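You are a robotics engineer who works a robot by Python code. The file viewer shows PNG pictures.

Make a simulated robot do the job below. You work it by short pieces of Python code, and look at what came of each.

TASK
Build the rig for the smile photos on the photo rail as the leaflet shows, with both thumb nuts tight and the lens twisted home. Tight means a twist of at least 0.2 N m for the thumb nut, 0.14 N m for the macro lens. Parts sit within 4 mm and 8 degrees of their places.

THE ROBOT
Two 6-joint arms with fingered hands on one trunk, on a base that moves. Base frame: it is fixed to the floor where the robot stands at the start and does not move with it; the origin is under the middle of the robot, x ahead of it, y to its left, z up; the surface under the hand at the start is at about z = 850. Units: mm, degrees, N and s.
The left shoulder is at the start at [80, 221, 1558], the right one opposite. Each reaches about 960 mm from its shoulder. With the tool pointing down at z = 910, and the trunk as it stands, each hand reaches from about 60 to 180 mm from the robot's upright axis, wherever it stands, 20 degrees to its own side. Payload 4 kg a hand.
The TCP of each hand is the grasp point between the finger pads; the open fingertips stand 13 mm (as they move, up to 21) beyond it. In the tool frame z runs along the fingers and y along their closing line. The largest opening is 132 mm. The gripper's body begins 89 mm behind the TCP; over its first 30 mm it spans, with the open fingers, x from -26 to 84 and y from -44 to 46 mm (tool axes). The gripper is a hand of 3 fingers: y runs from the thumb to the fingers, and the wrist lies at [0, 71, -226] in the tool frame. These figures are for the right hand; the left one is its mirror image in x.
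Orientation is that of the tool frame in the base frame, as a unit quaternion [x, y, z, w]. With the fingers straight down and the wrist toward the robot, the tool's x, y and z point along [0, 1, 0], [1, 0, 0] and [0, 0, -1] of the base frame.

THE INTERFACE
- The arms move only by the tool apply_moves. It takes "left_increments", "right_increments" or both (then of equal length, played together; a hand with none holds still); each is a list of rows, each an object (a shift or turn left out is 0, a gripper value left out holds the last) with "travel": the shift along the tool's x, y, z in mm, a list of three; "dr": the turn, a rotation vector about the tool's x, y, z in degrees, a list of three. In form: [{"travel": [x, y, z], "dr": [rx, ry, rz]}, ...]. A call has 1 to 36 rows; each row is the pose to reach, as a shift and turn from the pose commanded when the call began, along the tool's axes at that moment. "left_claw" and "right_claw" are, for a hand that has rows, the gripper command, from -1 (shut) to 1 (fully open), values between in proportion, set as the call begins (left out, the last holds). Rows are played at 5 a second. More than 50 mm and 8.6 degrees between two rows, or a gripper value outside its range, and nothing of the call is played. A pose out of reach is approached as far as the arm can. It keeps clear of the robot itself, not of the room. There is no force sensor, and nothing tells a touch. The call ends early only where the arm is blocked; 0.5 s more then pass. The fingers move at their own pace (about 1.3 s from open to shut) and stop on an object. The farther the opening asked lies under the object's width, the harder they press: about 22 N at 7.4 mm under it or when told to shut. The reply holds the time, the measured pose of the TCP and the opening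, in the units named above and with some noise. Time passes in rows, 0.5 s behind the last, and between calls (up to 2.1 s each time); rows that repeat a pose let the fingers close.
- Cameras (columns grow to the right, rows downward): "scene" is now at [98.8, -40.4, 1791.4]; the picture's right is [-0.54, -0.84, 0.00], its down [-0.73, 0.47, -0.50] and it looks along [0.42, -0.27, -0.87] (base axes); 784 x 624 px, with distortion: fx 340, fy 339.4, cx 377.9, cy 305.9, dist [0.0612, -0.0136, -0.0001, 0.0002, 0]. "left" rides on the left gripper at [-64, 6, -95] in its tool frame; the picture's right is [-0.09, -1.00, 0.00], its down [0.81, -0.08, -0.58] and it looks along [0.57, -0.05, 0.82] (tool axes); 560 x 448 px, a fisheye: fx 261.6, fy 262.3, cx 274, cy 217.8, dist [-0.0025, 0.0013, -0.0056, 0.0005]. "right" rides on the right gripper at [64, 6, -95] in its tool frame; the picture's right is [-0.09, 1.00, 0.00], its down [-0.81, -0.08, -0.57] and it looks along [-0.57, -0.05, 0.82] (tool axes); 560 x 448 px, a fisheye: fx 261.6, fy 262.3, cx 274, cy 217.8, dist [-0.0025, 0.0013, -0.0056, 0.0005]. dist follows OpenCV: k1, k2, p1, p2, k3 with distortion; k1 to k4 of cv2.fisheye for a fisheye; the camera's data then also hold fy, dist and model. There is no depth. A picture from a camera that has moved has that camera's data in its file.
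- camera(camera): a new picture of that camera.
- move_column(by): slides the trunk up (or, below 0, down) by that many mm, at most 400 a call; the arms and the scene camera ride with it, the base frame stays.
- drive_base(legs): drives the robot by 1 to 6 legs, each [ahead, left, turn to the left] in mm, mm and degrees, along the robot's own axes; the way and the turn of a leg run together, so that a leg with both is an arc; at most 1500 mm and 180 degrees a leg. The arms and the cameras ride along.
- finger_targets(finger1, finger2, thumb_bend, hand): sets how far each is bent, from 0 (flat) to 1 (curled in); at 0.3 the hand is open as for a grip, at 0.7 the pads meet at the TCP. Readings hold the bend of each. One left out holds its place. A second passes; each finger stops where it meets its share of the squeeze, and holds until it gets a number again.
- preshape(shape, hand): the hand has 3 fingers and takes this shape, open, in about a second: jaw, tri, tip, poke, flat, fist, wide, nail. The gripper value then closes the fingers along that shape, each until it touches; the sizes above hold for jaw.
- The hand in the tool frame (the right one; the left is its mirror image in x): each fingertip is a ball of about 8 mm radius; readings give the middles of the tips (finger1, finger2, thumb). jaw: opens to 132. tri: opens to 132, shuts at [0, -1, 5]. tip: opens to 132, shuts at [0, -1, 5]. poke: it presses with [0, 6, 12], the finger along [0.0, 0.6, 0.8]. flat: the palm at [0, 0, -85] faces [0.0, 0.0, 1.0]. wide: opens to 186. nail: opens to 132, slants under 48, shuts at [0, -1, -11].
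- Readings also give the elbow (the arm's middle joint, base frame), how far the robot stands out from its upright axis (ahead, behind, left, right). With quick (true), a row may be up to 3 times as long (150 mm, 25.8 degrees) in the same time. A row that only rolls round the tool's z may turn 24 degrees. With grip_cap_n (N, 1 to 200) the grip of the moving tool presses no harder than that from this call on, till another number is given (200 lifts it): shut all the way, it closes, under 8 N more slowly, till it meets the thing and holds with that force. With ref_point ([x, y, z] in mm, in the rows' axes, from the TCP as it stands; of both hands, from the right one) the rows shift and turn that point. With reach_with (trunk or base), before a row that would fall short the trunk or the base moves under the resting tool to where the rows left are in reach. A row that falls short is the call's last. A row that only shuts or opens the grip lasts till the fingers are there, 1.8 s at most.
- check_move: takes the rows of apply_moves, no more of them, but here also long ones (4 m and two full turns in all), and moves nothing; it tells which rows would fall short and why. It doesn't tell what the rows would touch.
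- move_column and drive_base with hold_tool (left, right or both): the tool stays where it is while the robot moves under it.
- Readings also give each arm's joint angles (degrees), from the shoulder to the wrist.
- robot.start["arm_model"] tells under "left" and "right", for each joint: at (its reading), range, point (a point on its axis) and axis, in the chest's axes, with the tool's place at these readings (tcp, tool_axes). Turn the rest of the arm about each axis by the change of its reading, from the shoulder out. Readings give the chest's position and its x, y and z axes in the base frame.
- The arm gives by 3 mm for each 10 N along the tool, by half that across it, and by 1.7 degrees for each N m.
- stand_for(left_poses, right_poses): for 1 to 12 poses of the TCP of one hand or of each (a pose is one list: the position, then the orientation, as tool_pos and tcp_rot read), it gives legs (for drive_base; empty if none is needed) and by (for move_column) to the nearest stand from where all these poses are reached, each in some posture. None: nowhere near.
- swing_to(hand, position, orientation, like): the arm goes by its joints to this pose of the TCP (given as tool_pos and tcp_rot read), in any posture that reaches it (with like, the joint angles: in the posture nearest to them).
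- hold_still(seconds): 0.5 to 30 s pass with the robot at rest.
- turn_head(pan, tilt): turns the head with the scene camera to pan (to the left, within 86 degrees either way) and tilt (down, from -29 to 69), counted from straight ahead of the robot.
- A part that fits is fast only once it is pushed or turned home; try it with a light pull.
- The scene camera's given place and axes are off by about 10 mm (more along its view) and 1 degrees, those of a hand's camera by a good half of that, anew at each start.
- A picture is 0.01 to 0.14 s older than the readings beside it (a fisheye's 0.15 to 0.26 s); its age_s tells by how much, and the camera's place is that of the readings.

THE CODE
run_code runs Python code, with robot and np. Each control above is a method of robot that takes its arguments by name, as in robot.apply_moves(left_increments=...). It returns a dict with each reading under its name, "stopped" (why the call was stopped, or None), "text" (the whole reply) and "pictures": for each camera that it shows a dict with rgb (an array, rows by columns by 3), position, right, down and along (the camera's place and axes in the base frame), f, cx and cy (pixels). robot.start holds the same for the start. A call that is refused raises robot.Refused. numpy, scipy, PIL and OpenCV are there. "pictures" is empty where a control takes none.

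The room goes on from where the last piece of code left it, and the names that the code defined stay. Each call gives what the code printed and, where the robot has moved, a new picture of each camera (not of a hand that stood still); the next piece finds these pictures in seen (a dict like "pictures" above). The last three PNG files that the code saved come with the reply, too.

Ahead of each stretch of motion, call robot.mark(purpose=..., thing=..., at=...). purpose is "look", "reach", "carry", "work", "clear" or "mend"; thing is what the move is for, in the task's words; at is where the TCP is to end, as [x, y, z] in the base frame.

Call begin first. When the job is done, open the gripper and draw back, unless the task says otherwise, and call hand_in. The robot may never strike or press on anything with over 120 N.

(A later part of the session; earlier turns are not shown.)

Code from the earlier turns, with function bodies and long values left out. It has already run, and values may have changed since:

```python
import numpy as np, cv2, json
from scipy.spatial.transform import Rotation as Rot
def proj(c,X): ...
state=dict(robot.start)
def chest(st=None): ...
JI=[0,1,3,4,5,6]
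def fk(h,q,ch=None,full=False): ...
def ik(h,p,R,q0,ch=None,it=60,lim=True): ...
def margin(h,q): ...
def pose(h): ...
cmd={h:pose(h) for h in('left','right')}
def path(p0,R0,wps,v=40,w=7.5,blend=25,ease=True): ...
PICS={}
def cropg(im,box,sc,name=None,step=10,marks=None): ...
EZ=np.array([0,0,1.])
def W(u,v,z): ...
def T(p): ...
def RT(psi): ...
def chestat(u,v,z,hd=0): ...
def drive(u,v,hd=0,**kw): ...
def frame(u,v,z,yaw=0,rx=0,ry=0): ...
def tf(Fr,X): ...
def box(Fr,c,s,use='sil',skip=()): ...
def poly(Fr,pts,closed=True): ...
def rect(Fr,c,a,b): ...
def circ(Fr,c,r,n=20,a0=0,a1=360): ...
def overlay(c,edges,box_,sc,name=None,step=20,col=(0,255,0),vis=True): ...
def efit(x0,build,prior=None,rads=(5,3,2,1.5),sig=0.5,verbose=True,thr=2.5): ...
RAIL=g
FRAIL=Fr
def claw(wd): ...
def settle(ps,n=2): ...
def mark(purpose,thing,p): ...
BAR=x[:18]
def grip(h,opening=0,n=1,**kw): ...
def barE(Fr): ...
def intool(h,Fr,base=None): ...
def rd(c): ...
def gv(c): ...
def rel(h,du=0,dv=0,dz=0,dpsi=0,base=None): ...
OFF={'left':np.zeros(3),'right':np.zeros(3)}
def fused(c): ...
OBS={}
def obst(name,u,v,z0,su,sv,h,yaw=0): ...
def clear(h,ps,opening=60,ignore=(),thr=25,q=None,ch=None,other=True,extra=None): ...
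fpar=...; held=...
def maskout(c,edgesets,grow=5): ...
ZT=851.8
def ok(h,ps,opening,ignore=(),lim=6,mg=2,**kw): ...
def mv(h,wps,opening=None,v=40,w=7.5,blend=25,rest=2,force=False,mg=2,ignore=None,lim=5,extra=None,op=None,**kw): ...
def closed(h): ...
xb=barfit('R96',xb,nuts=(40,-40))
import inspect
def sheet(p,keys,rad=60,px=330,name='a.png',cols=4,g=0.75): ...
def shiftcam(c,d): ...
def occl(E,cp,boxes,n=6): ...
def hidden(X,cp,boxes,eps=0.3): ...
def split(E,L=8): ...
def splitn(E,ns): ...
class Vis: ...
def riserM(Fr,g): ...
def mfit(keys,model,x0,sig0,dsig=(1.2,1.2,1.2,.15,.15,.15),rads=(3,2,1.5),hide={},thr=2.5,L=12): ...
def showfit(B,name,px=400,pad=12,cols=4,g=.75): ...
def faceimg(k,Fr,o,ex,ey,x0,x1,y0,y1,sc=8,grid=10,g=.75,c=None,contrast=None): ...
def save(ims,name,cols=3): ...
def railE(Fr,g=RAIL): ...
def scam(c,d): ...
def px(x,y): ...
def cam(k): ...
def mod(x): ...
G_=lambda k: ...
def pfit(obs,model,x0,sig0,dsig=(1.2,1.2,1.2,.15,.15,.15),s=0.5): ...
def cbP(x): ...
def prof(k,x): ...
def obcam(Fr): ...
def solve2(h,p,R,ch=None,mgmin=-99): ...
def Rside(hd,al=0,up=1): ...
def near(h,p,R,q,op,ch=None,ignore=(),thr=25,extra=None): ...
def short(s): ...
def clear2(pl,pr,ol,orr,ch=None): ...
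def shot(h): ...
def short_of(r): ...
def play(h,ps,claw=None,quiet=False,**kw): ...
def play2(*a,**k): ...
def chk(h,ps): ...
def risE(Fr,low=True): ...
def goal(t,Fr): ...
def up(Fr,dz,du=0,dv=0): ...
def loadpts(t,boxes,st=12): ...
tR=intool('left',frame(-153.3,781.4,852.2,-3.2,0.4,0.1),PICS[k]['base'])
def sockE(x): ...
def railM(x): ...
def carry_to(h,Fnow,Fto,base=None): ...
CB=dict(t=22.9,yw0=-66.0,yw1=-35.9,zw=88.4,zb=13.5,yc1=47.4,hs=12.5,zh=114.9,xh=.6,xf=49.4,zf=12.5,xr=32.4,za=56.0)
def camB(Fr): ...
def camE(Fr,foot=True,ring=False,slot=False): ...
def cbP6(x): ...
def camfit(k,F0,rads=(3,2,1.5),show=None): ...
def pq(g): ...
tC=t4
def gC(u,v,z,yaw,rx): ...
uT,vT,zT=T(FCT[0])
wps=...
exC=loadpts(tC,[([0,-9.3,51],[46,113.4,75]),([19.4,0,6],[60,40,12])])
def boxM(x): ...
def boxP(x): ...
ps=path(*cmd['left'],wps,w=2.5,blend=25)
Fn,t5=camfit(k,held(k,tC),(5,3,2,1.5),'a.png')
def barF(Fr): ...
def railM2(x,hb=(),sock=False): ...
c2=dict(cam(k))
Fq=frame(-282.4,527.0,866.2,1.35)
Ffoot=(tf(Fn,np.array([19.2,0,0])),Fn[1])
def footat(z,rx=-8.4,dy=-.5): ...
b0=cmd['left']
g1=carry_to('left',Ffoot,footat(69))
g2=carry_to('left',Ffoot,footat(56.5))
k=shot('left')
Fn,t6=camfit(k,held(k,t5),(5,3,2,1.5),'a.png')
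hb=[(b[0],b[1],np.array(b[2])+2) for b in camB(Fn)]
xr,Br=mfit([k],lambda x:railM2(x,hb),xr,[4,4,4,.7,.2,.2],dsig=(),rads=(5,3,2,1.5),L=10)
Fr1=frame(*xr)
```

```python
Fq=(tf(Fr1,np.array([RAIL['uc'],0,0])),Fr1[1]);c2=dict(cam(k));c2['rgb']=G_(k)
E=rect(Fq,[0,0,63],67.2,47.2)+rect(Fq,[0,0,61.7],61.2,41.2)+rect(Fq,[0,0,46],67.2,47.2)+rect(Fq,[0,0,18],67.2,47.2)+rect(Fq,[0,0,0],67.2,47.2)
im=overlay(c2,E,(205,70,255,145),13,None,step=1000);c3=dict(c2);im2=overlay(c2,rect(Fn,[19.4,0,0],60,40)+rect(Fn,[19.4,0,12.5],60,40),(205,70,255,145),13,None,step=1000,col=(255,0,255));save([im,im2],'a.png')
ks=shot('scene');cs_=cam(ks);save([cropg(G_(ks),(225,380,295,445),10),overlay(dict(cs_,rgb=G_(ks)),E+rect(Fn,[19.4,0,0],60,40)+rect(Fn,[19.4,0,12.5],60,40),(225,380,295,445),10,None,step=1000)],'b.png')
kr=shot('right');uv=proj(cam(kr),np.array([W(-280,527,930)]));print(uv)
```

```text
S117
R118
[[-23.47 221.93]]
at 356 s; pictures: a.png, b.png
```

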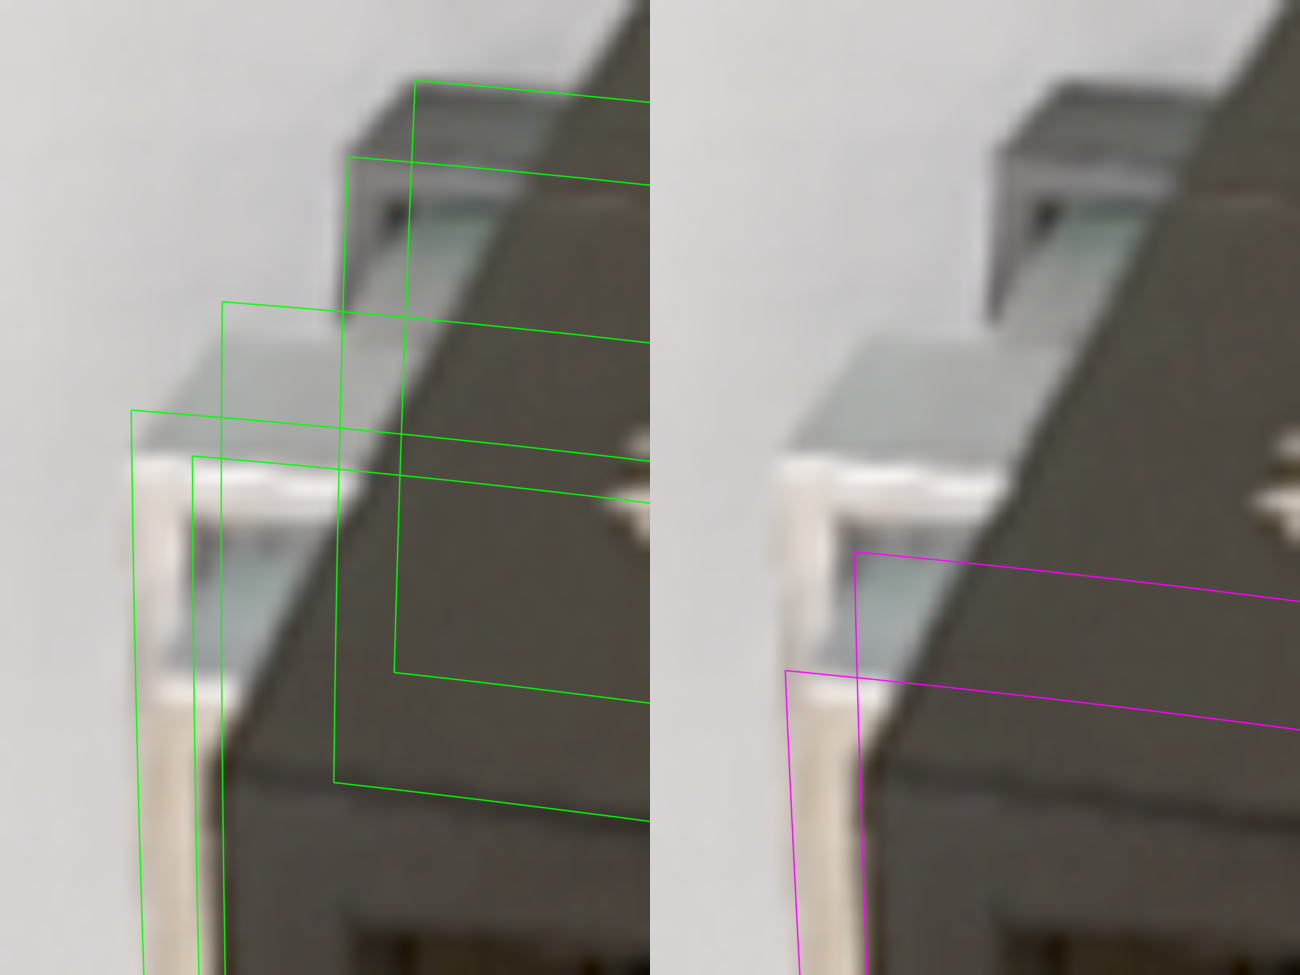

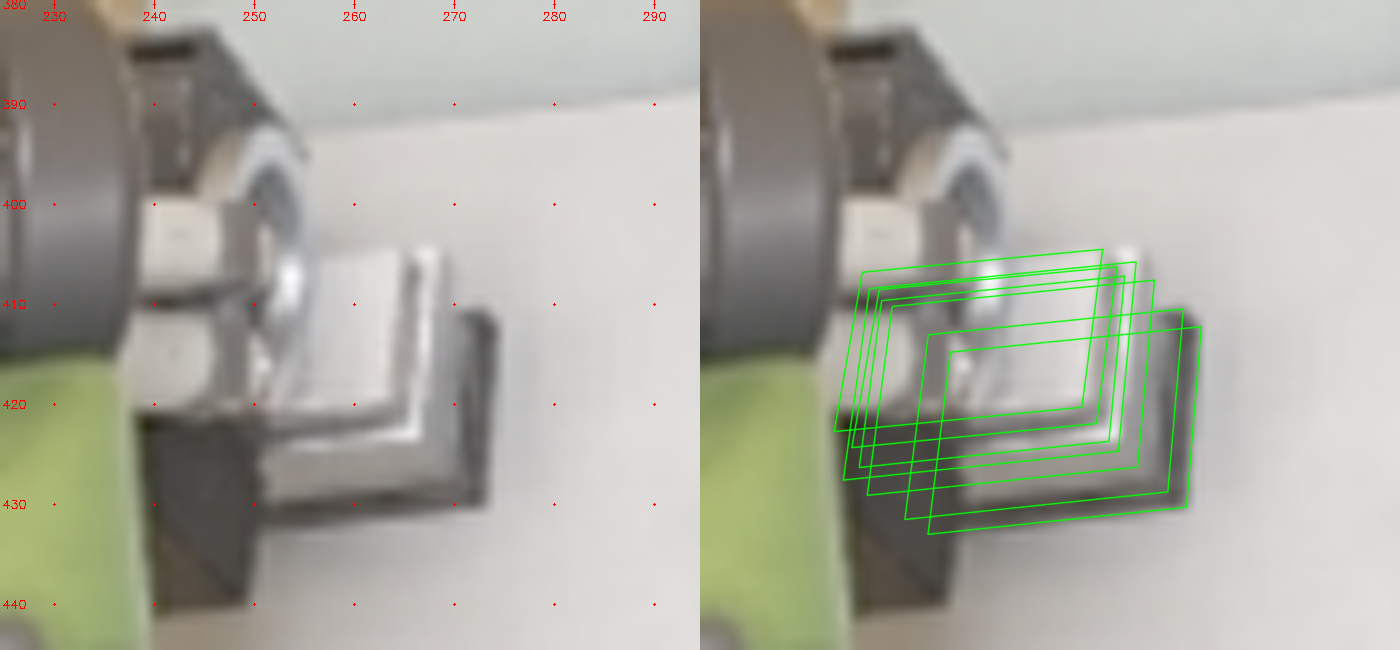

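```python
mark('mend','camera body',cmd['left'][0])
mv('left',[rel('left',1.2,-1.5,6),rel('left',2.2,-3,9)],v=4,blend=1,rest=2)
CB['xf']=48.7
def look_cam(t0):
    global k,Fn,Fr1,Fq,xr
    k=shot('left');Fn,t=camfit(k,held(k,t0),(5,3,2,1.5));print(state['left_fingertips'])
    hb=[(b[0],b[1],np.array(b[2])+2) for b in camB(Fn)];xr,Br=mfit([k],lambda x:railM2(x,hb),xr,[4,4,4,.7,.1,.1],dsig=(),rads=(5,3,2,1.5),L=10);Fr1=frame(*xr)
    Fq=(tf(Fr1,np.array([RAIL['uc'],0,0])),Fr1[1]);print('foot in socket frame',(Fq[1].T@(tf(Fn,np.array([18.7,0,0]))-Fq[0])).round(1));c2=dict(cam(k));c2['rgb']=G_(k)
    E=rect(Fq,[0,0,63],67.2,47.2)+rect(Fq,[0,0,61.7],61.2,41.2)+rect(Fq,[0,0,46],67.2,47.2)+rect(Fq,[0,0,18],67.2,47.2)+rect(Fq,[0,0,0],67.2,47.2)
    save([overlay(c2,E,(205,70,255,145),10,None,step=1000),overlay(c2,rect(Fn,[18.7,0,0],60,40)+rect(Fn,[18.7,0,12.5],60,40),(205,70,255,145),10,None,step=1000,col=(255,0,255)),cropg(c2['rgb'],(205,70,255,145),10)],'a.png');return t
xr[4:]=0;t7=look_cam(t6)
```

```text
left t 356.9 T [-298.    509.56 1023.3 ] d [-1.23 -1.46  0.7 ] w 43.0 mg 23.6
L119
n,med px [(137, 0.1)]
x [-300.14  522.75  931.67    1.44   -9.46    0.06]
sd [0.15 0.09 0.08 0.12 0.1  0.07]
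in hand [-5.4  -9.37 92.24] [ 0.12 -5.32  0.32]
[[-12.2, 26.8, 4.3], [12.3, 27.6, 6.1], [0.2, -32.7, 4.1]]
n,med px [(271, 0.16)]
x [-72.29 532.45 866.03   1.3   -0.15   0.15]
sd [0.08 0.11 0.2  0.04 0.07 0.09]
foot in socket frame [-0.3 -4.7 65.1]
at 357 s; pictures: scene, a.png
```

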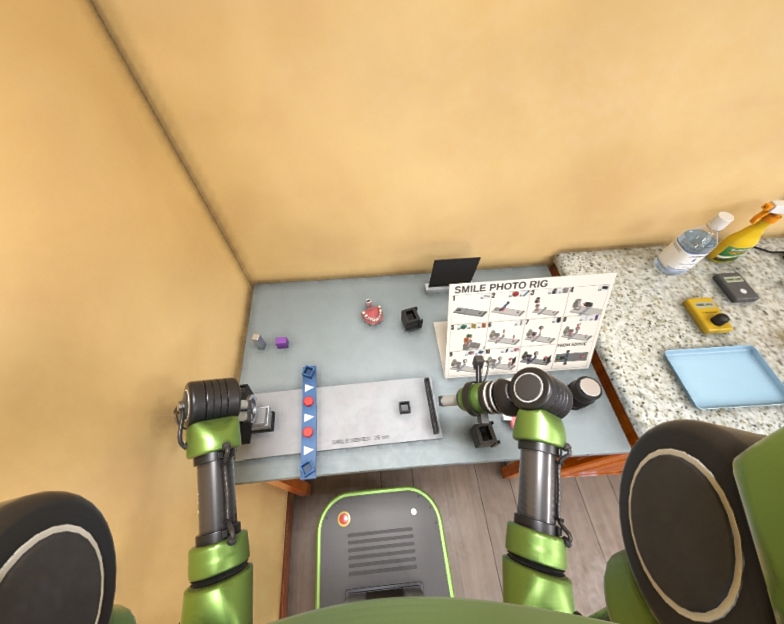

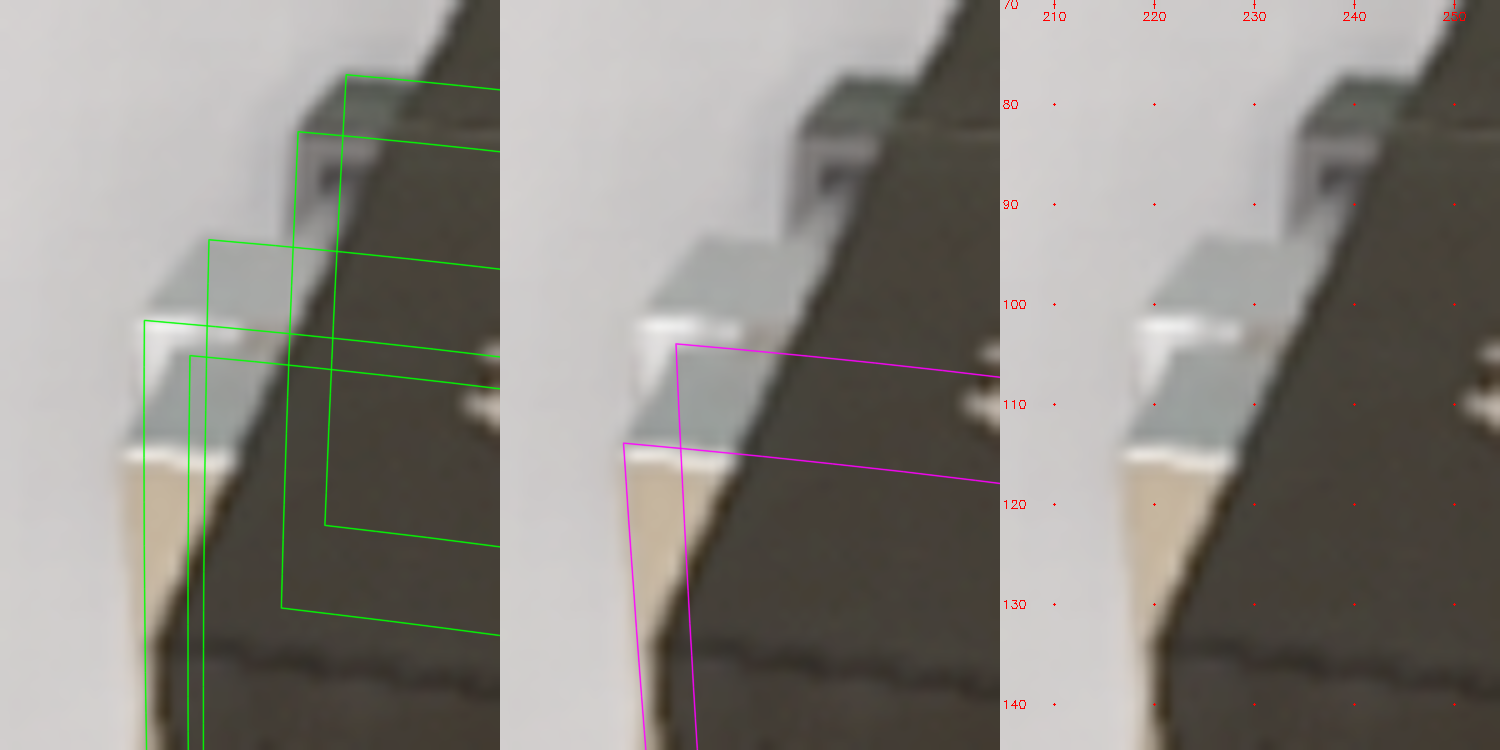

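```python
mark('carry','camera body',cmd['left'][0]+W(0,-6,-16))
mv('left',[rel('left',0.4,4.2,-2.2),rel('left',0.4,4.2,-8.5)],v=3,blend=.5,rest=2)
t8=look_cam(t7)
```

```text
left t 358.6 T [-297.48  513.64 1015.5 ] d [-1.11 -1.58  1.4 ] w 43.0 mg 23.3
L120
n,med px [(135, 0.1)]
x [-299.62  526.83  924.41    0.99   -9.18   -0.24]
sd [0.16 0.09 0.07 0.13 0.09 0.07]
in hand [-5.29 -8.78 92.04] [-0.21 -5.26  0.67]
[[-12.2, 26.8, 4.3], [12.3, 27.6, 6.1], [0.2, -32.7, 4.1]]
n,med px [(270, 0.15)]
x [-72.18 532.59 865.15   1.28  -0.15   0.21]
sd [0.08 0.11 0.19 0.04 0.07 0.08]
foot in socket frame [ 0.2 -0.9 58.6]
at 359 s; pictures: scene, left, a.png
```

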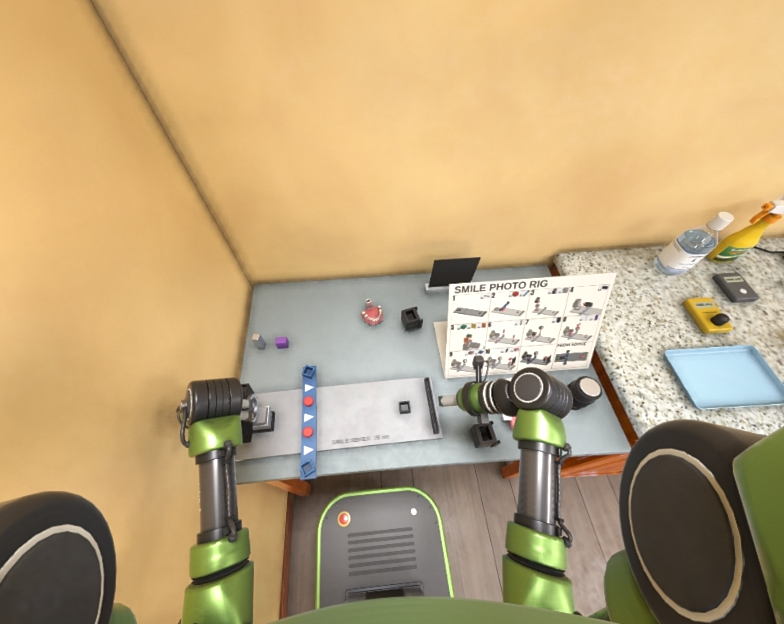

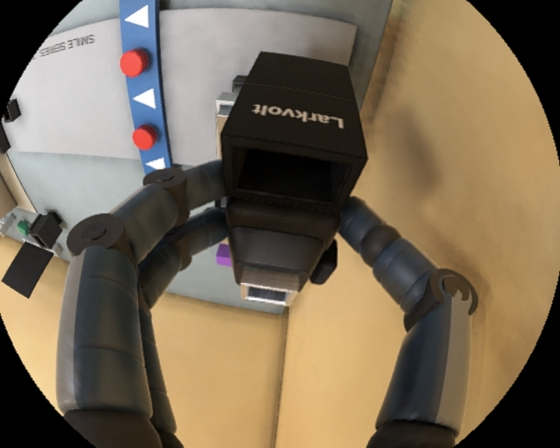

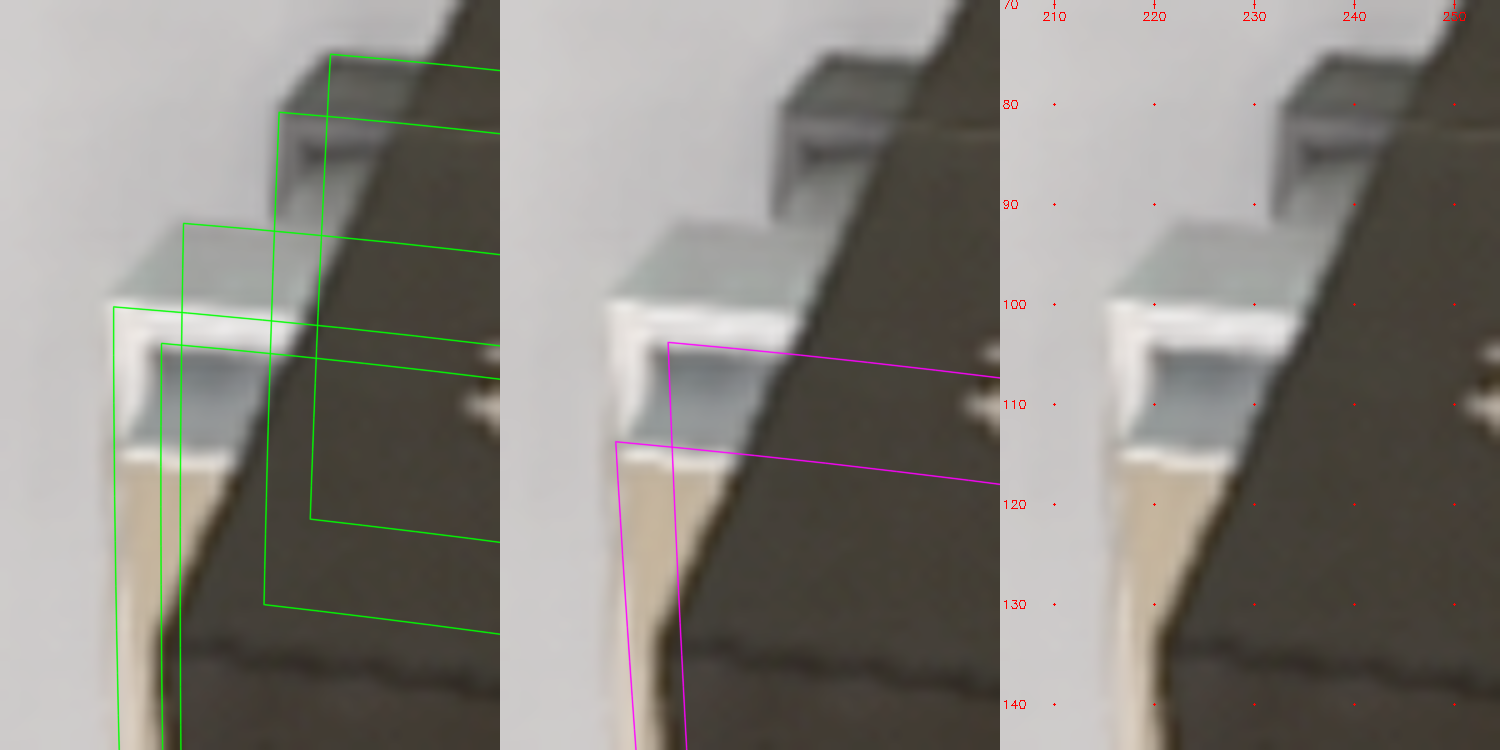

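```python
gp=Fn[1].T@(PICS[k]['base'][0]+PICS[k]['base'][1]@np.array([0,0,4.5])-Fn[0]);print(gp)
Fend=(tf(Fq,np.array([-18.7+.3,-.2,51.])),Fq[1]);d=tf(Fend,gp)-tf(Fn,gp);print(T(d))
b0=cmd['left'];mv('left',[(b0[0]+W(0,T(d)[1]*.35,T(d)[2]*.52),b0[1]),(b0[0]+d+[0,0,-2.5],b0[1])],v=4,blend=2,rest=2)
t9=look_cam(intool('left',Fend,pose('left')))
```

```text
[  1.86 -26.23  84.12]
[  1.11 -12.87 -10.48]
left t 360.5 T [-297.77  500.45 1008.3 ] d [-2.5  -1.9   7.19] w 44.0 mg 25.2
L121
n,med px [(128, 0.08)]
x [-300.17  526.3   919.78    1.55   -0.98    0.  ]
sd [0.14 0.08 0.09 0.12 0.09 0.07]
in hand [ 6.62 -9.65 91.39] [0.25 2.38 0.83]
[[-12.2, 26.8, 4.3], [11.2, 27.4, 4.1], [0.2, -32.7, 4.1]]
n,med px [(261, 0.13)]
x [-72.45 531.88 865.7    1.41  -0.29   0.3 ]
sd [0.08 0.12 0.19 0.04 0.07 0.08]
foot in socket frame [-0.2 -0.2 53. ]
at 361 s; pictures: scene, left, a.png
```

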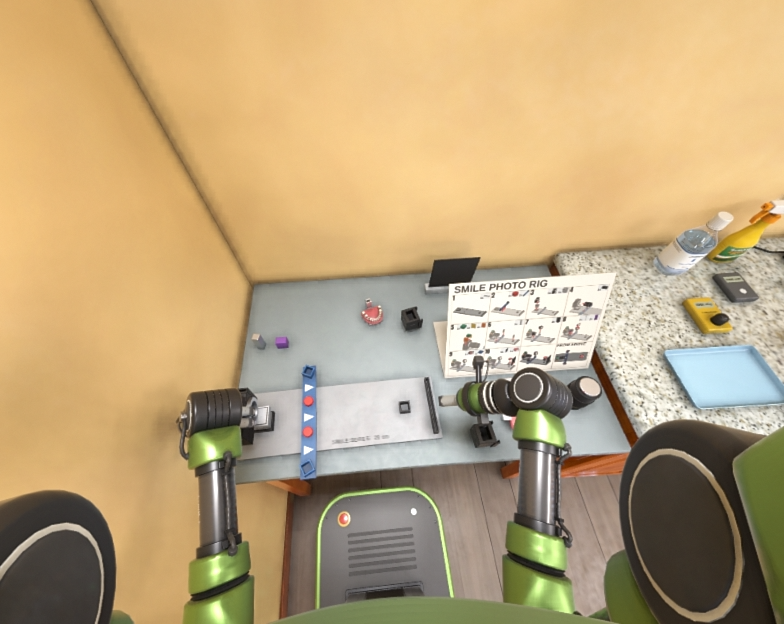

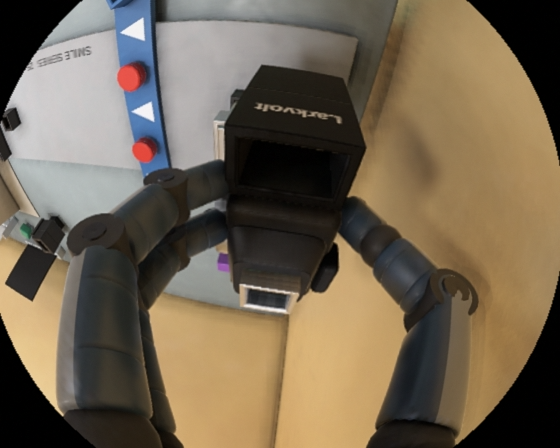

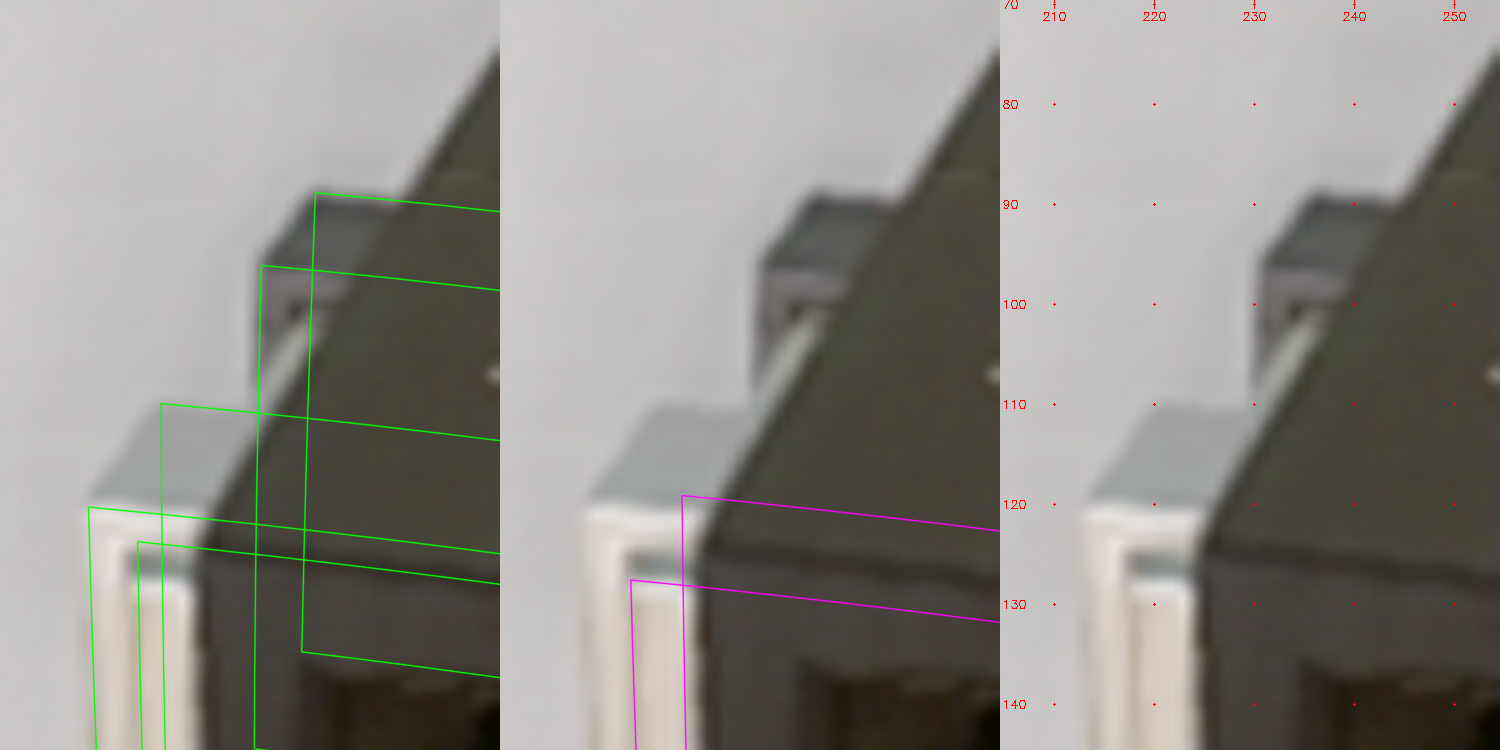

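```python
FCAM=frame(-300.1,526.4,917.8,1.4);obcam(FCAM)
def elbow_gap(h,q,ch=None):
    ch=ch or chest();_,_,pts,axs=fk(h,q,ch,True);o=99
    for a in(1.,.6):
        e=ch[1].T@(pts[1]+(pts[2]-pts[1])*a-ch[0]);dx=max(e[0]-70,0);dy=max(abs(e[1])-118,0) if e[1]*(1 if h=='left' else -1)>0 else 0;o=min(o,np.hypot(dx,dy)-60)
    return o
print([round(elbow_gap(h,np.array(q,float))) for h,q in(('right',[18.8,-27.8,0,126,41,-95,74]),('left',[15,-26,0,123,-32,-76,-97]),('left',[18,-31,0,125,-31,-73,-98]),('left',[9,-24,0,126,-33,-86,-96]))])
AXC=tf(FCAM,np.array([32.4,0,56.]));ax=FCAM[1][:,0]
def Rlens(phi):
    """right hand end-on; phi: where the tool's y points, 0 up, + toward the far side (tightening)"""
    z=-ax;y=np.cos(np.radians(phi))*EZ+np.sin(np.radians(phi))*FCAM[1][:,1];return np.stack([np.cross(y,z),y,z],1)
def rollrange(ch,p):
    s=[q for q in solve2('right',p,Rlens(0),ch) if q[5]<0 and margin('right',q)>3]
    if not s:return None
    out=[]
    for sg in(-1,1):
        q=s[0];a=0
        for a_ in range(10,140,10):
            q,e=ik('right',p,Rlens(sg*a_),q,ch)
            if e>.5 or margin('right',q)<4 or elbow_gap('right',q,ch)<3:break
            a=a_
        out.append(sg*a)
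    return out,s[0].round().astype(int)[JI].tolist()
pW=tf(FCAM,np.array([0,-52,80.]))
for bu,bv in((16,162),(60,162),(16,100),(60,230),(110,200)):
    for zc in(1580,1520,1460):
        ch=chestat(bu,bv,zc,.5);o=[]
        for t in(0,20,35):
            R=Rot.from_rotvec(ax*np.radians(t)).as_matrix()@RT(-88.6);s=[q for q in solve2('left',pW,R,ch) if q[5]<0]
            o.append((t,int(margin('left',s[0])),int(elbow_gap('left',s[0],ch))) if s else None)
        print(bu,bv,zc,'R',rollrange(ch,AXC+ax*46),'L',o)
```

```text
[-3, 10, -6, 25]
16 162 1580 R ([-50, 60], [-39, 5, 63, 56, -47, -85]) L [(0, 22, 33), (20, 22, 19), (35, 23, 2)]
16 162 1520 R ([-60, 120], [-39, 1, 78, 48, -55, -73]) L [(0, 14, 34), (20, 12, 19), (35, 13, 0)]
16 162 1460 R ([-70, 130], [-39, -1, 91, 44, -62, -64]) L [(0, 6, 35), (20, 3, 21), (35, 3, 0)]
60 162 1580 R ([-40, 50], [-43, 10, 56, 56, -43, -83]) L [(0, 28, 16), (20, 23, -21), (35, 25, -60)]
60 162 1520 R ([-60, 100], [-43, 5, 73, 47, -50, -69]) L [(0, 19, 18), (20, 13, -21), (35, 14, -60)]
60 162 1460 R ([-130, 130], [-43, 3, 86, 42, -58, -60]) L [(0, 11, 23), (20, 4, -17), (35, 4, -60)]
16 100 1580 R ([-50, 40], [-33, 14, 50, 58, -50, -92]) L [(0, 19, 40), (20, 28, 32), (35, 28, 24)]
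16 100 1520 R ([-60, 80], [-33, 9, 68, 50, -57, -78]) L [(0, 12, 40), (20, 18, 32), (35, 17, 23)]
16 100 1460 R ([-70, 130], [-33, 6, 82, 46, -65, -69]) L [(0, 4, 42), (20, 9, 33), (35, 8, 24)]
60 230 1580 R ([-80, 80], [-51, 2, 66, 53, -38, -74]) L [(0, 22, -17), (20, 19, -60), (35, 18, -60)]
60 230 1520 R ([-90, 130], [-51, -2, 81, 43, -46, -61]) L [(0, 12, -16), (20, 9, -60), (35, 12, -60)]
60 230 1460 R ([-100, 130], [-51, -4, 94, 38, -54, -53]) L [(0, 3, -10), None, (35, 1, -60)]
110 200 1580 R ([-30, 50], [-52, 12, 53, 55, -36, -77]) L [(0, 26, -14), (20, 23, -60), (35, 25, -60)]
110 200 1520 R ([-40, 90], [-52, 7, 70, 44, -44, -62]) L [(0, 17, -11), (20, 13, -60), (35, 15, -60)]
110 200 1460 R ([-100, 130], [-52, 5, 83, 38, -52, -52]) L [(0, 9, -2), (20, 3, -60), (35, 5, -60)]
at 361 s; pictures: none, as the robot has not moved
```

```python
b0=cmd['left']
mark('clear','camera body',b0[0]+W(10,-15,65))
mv('left',[(b0[0]+[0,0,5],b0[1])],v=8,rest=0)
grip('left',74,2)
k=shot('left');Fn,_=camfit(k,FCAM,(5,3,2,1.5))
Rh=RT(-145);wps=[(b0[0]+W(6,-12,62),b0[1],22),(W(-200,560,1100),RT(-105)),(W(-5,612,1080),Rh)]
ps=path(*cmd['left'],wps,40,blend=30);clear('left',ps,74,('camera','camring','camtop'));clear('left',ps[3:],80,());chk('left',ps)
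```

```text
left t 361.3 T [-296.55  502.45 1009.  ] d [-1.28  0.1   2.89] w 43.2 mg 24.7
left t 362.7 pos [ 568.9  120.1 1006.8] d_cmd [-1.59  1.48  0.69] rot_err [-0.08  0.01  0.28] w 74.7 stopped None q [  9.5 -25.1   0.  123.1 -33.3 -83.2 -93.8]
   T [-296.16  500.36 1006.8 ] tips [[-11.8, 44.9, 5.3], [12.1, 44.0, 5.5], [-0.7, -47.2, 3.9]]
L122
n,med px [(146, 0.08)]
x [-300.06  526.42  919.73    1.37    0.05   -0.03]
sd [0.13 0.08 0.09 0.11 0.09 0.07]
in hand [  7.73 -11.51  90.89] [0.18 3.96 1.11]
left rows 13 margin 5.8 err 0.0 near {('wallL', 'fin'): (11, 0)} qend [ -38.    5.    0.  108.  -38.  -97. -118.]
left rows 10 margin 5.8 err 0.0 near {('camtop', 'fin'): (18, 0)} qend [ -38.    5.    0.  108.  -38.  -97. -118.]
every row is in reach
left fingertips at the last pose, as now bent (base frame): [[535.0, -192.0, 1074.0], [542.0, -214.0, 1074.0], [626.0, -177.0, 1076.0]]
at 363 s; pictures: scene, left
```

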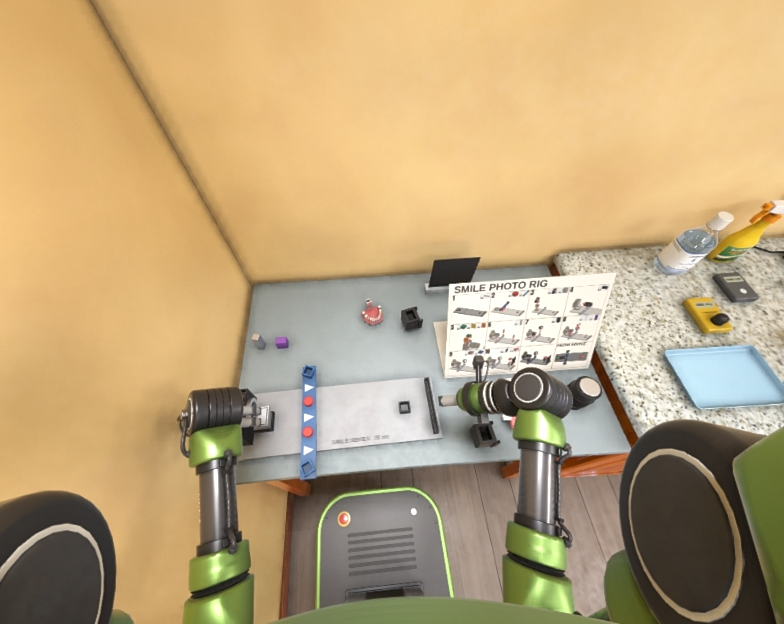

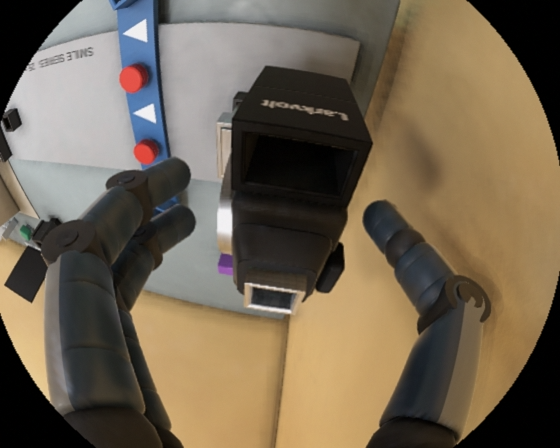

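```python
FCAM=frame(-300.1,526.4,919.0,1.37);obcam(FCAM)
mark('reach','macro lens',W(572,538,ZT+80))
play('left',ps,claw(86))
ch=chestat(130,170,1580,-45);pL=W(572,538,ZT+80)
for ps_ in(150,170,190):print(ps_,short(solve2('left',pL,RT(ps_),ch)))
r=drive(130,170,-44.5)
kL=shot('left');ks=shot('scene')
```

```text
left t 366.6 pos [ 581.3 -189.6 1079.2] d_cmd [ 0.    1.88 -0.8 ] rot_err [0.39 0.14 0.28] w 87.4 stopped None q [ -38.1    4.1    0.   108.8  -38.4  -97.2 -117.7]
150 [[-35, 23, 57, -35, -58, -117]]
170 [[-36, 28, 50, -41, -68, -97]]
190 [[-36, 34, 39, -41, -78, -78]]
ok [118.8, -173.2, -64.4] [125.97 168.06   0.  ]
left t 369.3 pos [ 330.5 -570.1 1080.7] d_cmd [4.33 2.53 0.7 ] rot_err [ 0.31 -0.08  0.56] w 87.4 stopped None q [ -38.2    4.1    0.   108.9  -38.4  -97.3 -117.7]
right t 369.3 pos [  63.5 -570.2 1025. ] d_cmd [3.41 2.08 0.  ] rot_err [ 0.04  0.05 -0.21] w 87.4 stopped None q [ 18.7 -27.8   0.  126.5  41.3 -95.6  74.8]
L123
S124
at 369 s; pictures: scene, right, left
```

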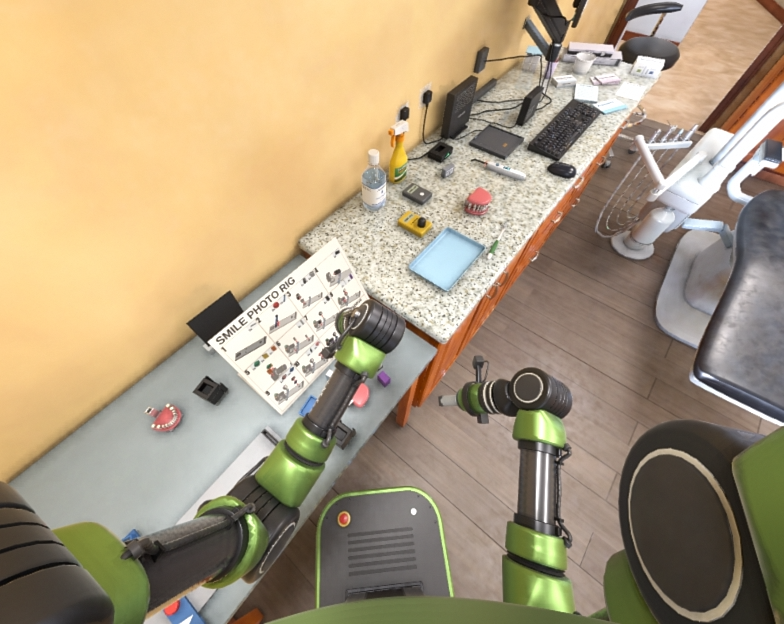

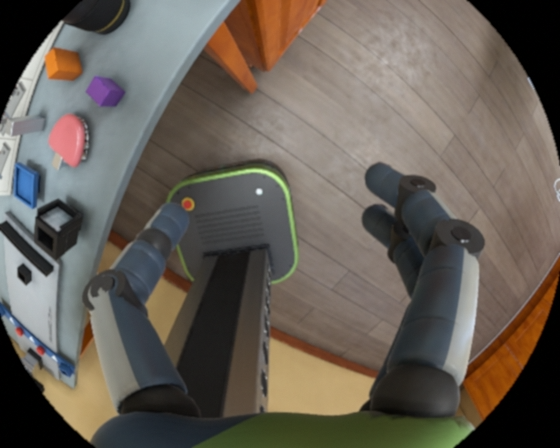

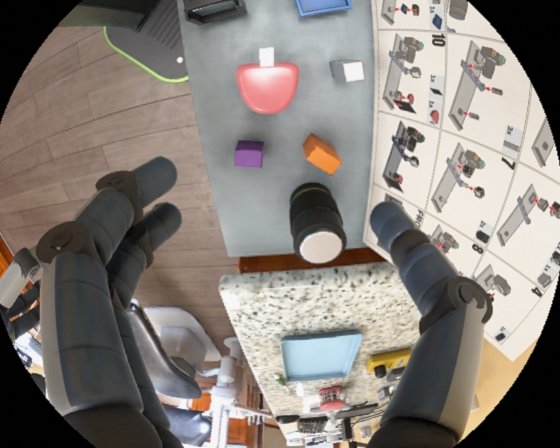

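```python
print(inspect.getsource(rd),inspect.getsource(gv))
def resync(k,offt=(0.5,0,1.5)):
    c=PICS[k];h=c['h'];p,R=rd(c);pg,Rg=gv(c);Rm=Rot.from_matrix(np.array([R,Rg])).mean().as_matrix();c['cmd']=(c['cmd'][0],Rm);c['base']=fused(c);cmd[h]=(c['base'][0]+W(*offt),Rm);c['cmd']=cmd[h];OFF[h]=W(*offt)
kR=shot('right');resync(kL);resync(kR)
def rev(Fr,prof,cp,n=16):
    """silhouette of a turned body: prof = [(r,z0,z1),...]"""
    l=Fr[1].T@(cp-Fr[0]);d=np.hypot(l[0],l[1]);a=np.arctan2(l[1],l[0]);E=[]
    for r,z0,z1 in prof:
        if d>r*1.02:
            b=np.arccos(r/d)
            for s in(-1,1):E+=poly(Fr,[[r*np.cos(a+s*b),r*np.sin(a+s*b),z] for z in(z0,z1)],False)
    return E
c=cam(kL);print(T(c['position']))
save([cropg((255*(c['rgb']/255.)**.45).astype(np.uint8),(275,170,360,275),9),cropg((255*(PICS['R103']['rgb']/255.)**.45).astype(np.uint8),(475,135,560,225),9)],'a.png')
sheet(W(572,538,900),[kL,'R103',kR,'R118'],70,400,'b.png',g=.45)
```

```text
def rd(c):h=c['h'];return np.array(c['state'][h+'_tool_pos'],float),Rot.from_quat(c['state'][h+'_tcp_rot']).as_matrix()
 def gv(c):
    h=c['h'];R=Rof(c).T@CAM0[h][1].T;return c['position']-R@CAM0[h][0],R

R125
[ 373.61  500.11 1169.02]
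at 369 s; pictures: a.png, b.png
```

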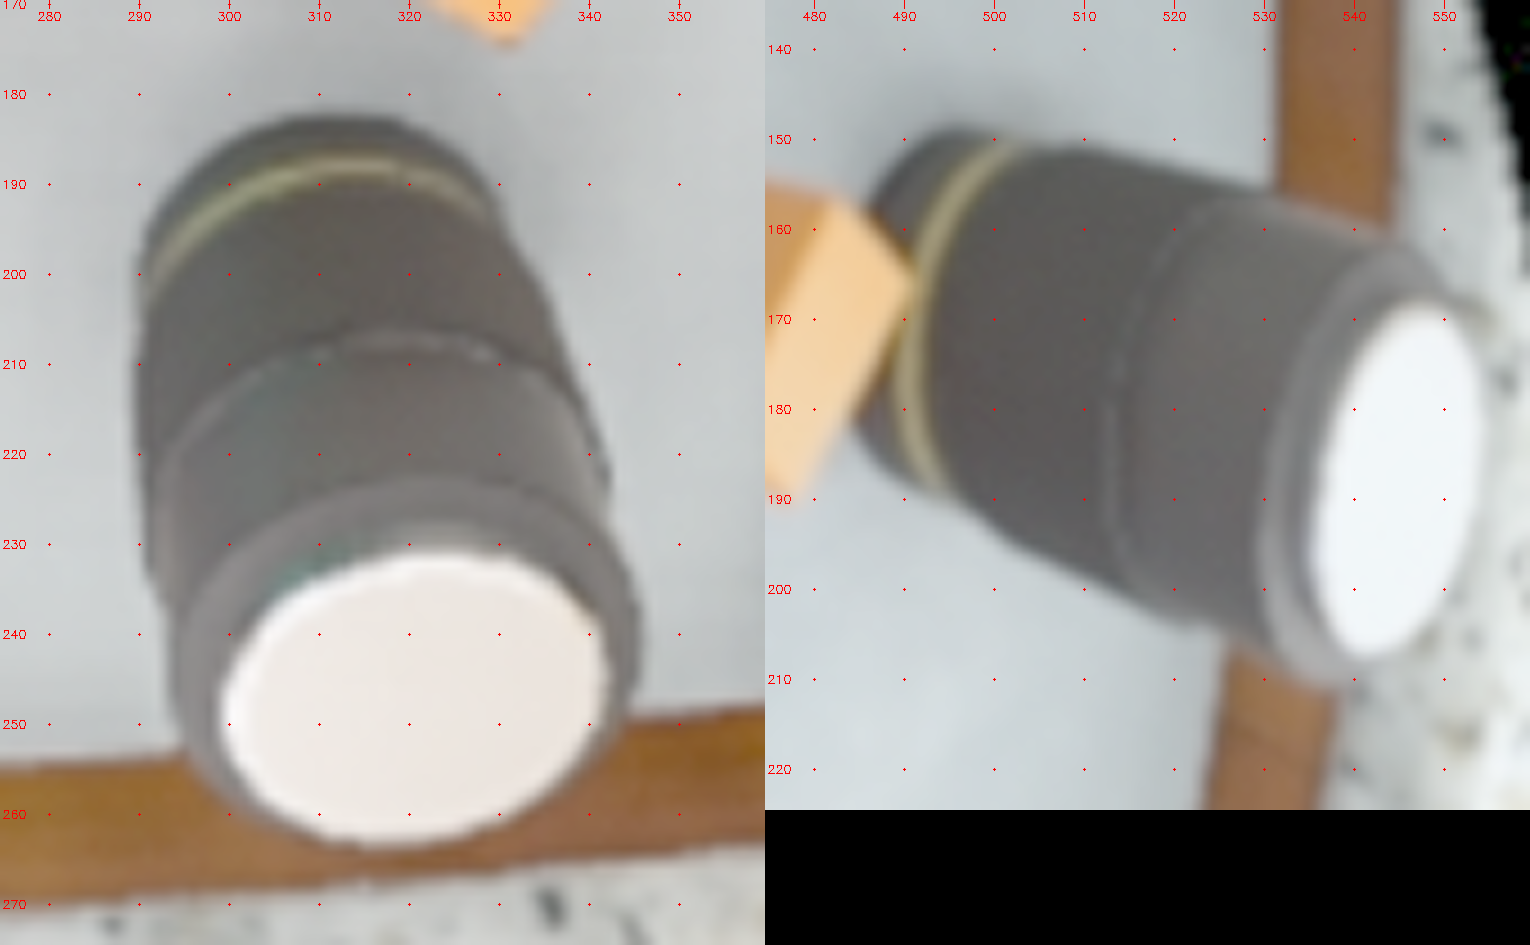

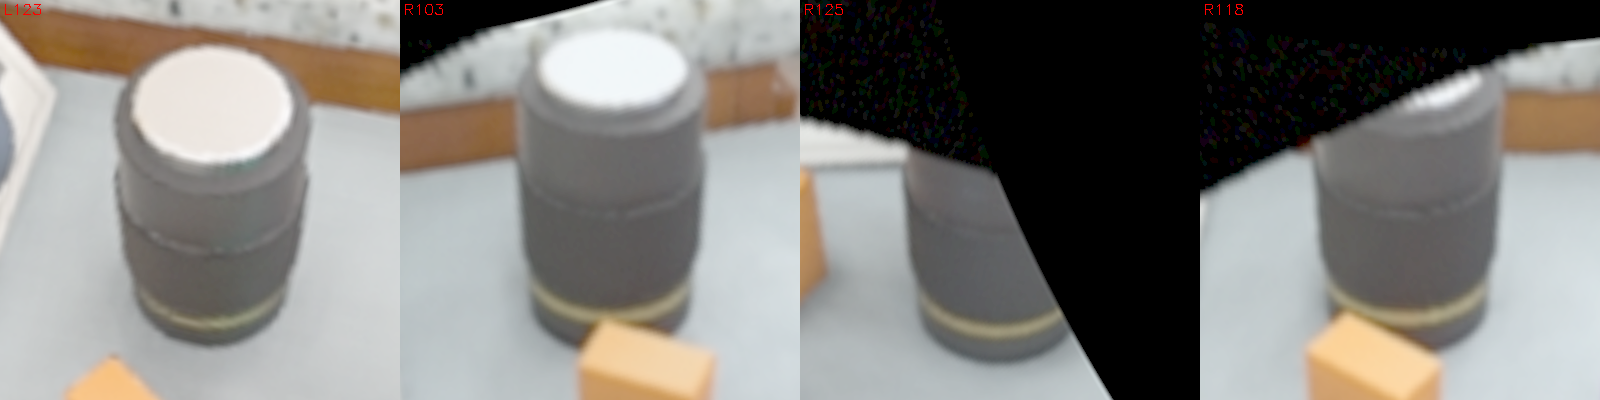

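```python
def lensE(Fr,g,cp,parts=('stub','sh','side','base','ring')):
    rs,H,rb,zb,rf,z1,z2=g;l=Fr[1].T@(cp-Fr[0]);d=np.hypot(l[0],l[1]);a=np.degrees(np.arctan2(l[1],l[0]));E=[];b=np.degrees(np.arccos(min(rb/d,1)))
    if 'stub' in parts:E+=circ(Fr,[0,0,H],rs,24)
    if 'sh' in parts:E+=circ(Fr,[0,0,zb],rb,24,a-115,a+115)
    if 'side' in parts:E+=rev(Fr,[(rb,1,z1-6),(rf,z1+2,z2),(rb,z2+12,zb)],cp)
    if 'base' in parts:E+=circ(Fr,[0,0,0],rb,12,a-b,a+b)
    if 'ring' in parts:E+=circ(Fr,[0,0,z2],rf,12,a-b,a+b)
    return E
keys=[kL,'R103','R3'];prt={kL:('stub','sh','side','base','ring'),'R103':('stub','sh','side','ring'),'R3':('stub',)}
X0=np.r_[573,535,23.5,100,29,93,31,26,60,np.zeros(9)];S_=np.r_[5,5,2,5,2,5,2,2,5,[1.5]*9]
def build(x):return [(shiftcam(cam(kk),x[9+3*i:12+3*i]),lensE(frame(x[0],x[1],ZT),x[2:9],cam(kk)['position'],prt[kk])) for i,kk in enumerate(keys)]
x,sd=efit(X0,build,lambda x:(x-X0)/S_,rads=(6,4,3,2,1.5));print(x.round(1),sd.round(1));showfit(build(x),'a.png',520,g=.45);xl=x
```

```text
n,med px [(135, 0.09), (90, 0.17), (56, 0.12)]
[572.6 533.6  24.1 100.   30.7  94.   32.5  26.   64.   -0.8  -1.3  -0.3  -0.    0.6  -0.6   1.    0.7   1.5] [1.  0.9 0.1 0.5 0.2 0.5 0.2 2.  0.7 0.9 0.9 1.  1.  1.  0.9 0.9 1.  0.8]
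at 369 s; pictures: a.png
```

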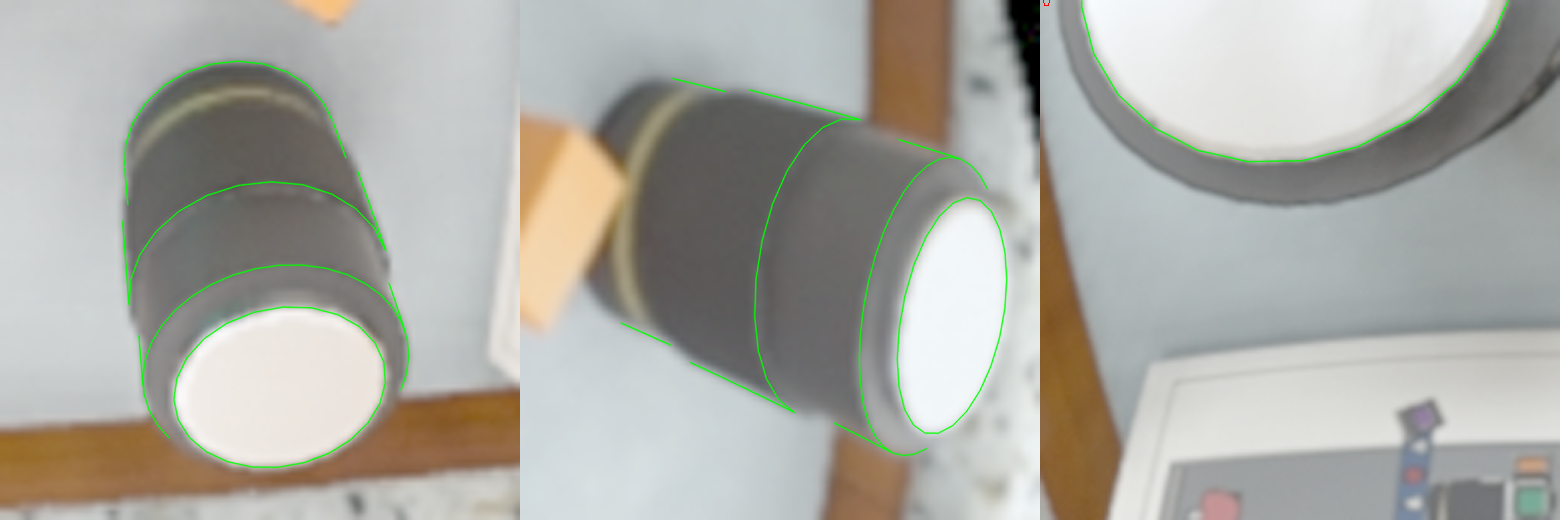

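```python
LN=list(xl[2:9]);obst('lens',573.4,534.9,ZT,58,58,100)
Rg=RT(175);pg=W(573.4,534.9,ZT+80)+OFF['left']
mark('reach','macro lens',pg)
wps=[(pg+W(-6,0,62),Rg),(pg+[0,0,28],Rg,28),(pg,Rg,16)];ps=path(*cmd['left'],wps,40,blend=18);chk('left',ps)
mv('left',wps,blend=18,rest=2,ignore=('lens',))
k=shot('left')
def lensfit(k,F0,parts,sig=(3,3,1,2,2),rads=(5,3,2,1.5),hide=(),show=None,prior_dir=None):
    c=maskout(cam(k),hide);cp=c['position']
    def Fx(x):return (F0[0]+F0[1]@x[:3],F0[1]@Rot.from_rotvec(np.radians([x[3],x[4],0])).as_matrix())
    x,sd=efit(np.zeros(5),lambda x:[(c,parts(Fx(x),cp))],lambda x:x/np.array(sig),rads=rads);print('d',x.round(2),'sd',sd.round(2))
    if show:showfit([(c,parts(Fx(x),cp))],show,800,g=.45)
    return Fx(x)
Fl=lensfit(k,frame(573.4,534.9,ZT),lambda Fr,cp:lensE(Fr,LN,cp,('stub','sh','side')),(3,3,3,.2,.2),show='a.png');print(intool('left',Fl,PICS[k]['base'])[0])
```

```text
every row is in reach
left fingertips at the last pose, as now bent (base frame): [[281.0, -685.0, 925.0], [271.0, -707.0, 925.0], [370.0, -737.0, 927.0]]
left rows 9 margin 18.6 err 0.0 near {} qend [-36.  30.   0.  46. -41. -71. -92.]
left t 371.6 T [575.75 535.35 931.  ] d [ 1.85  0.45 -2.3 ] w 87.4 mg 18.6
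L126
n,med px [(264, 0.31)]
d [-0.31 -1.16 -0.88 -0.13  0.29] sd [0.14 0.11 0.05 0.07 0.07]
[-2.23  1.72 79.87]
at 372 s; pictures: scene, left, a.png
```

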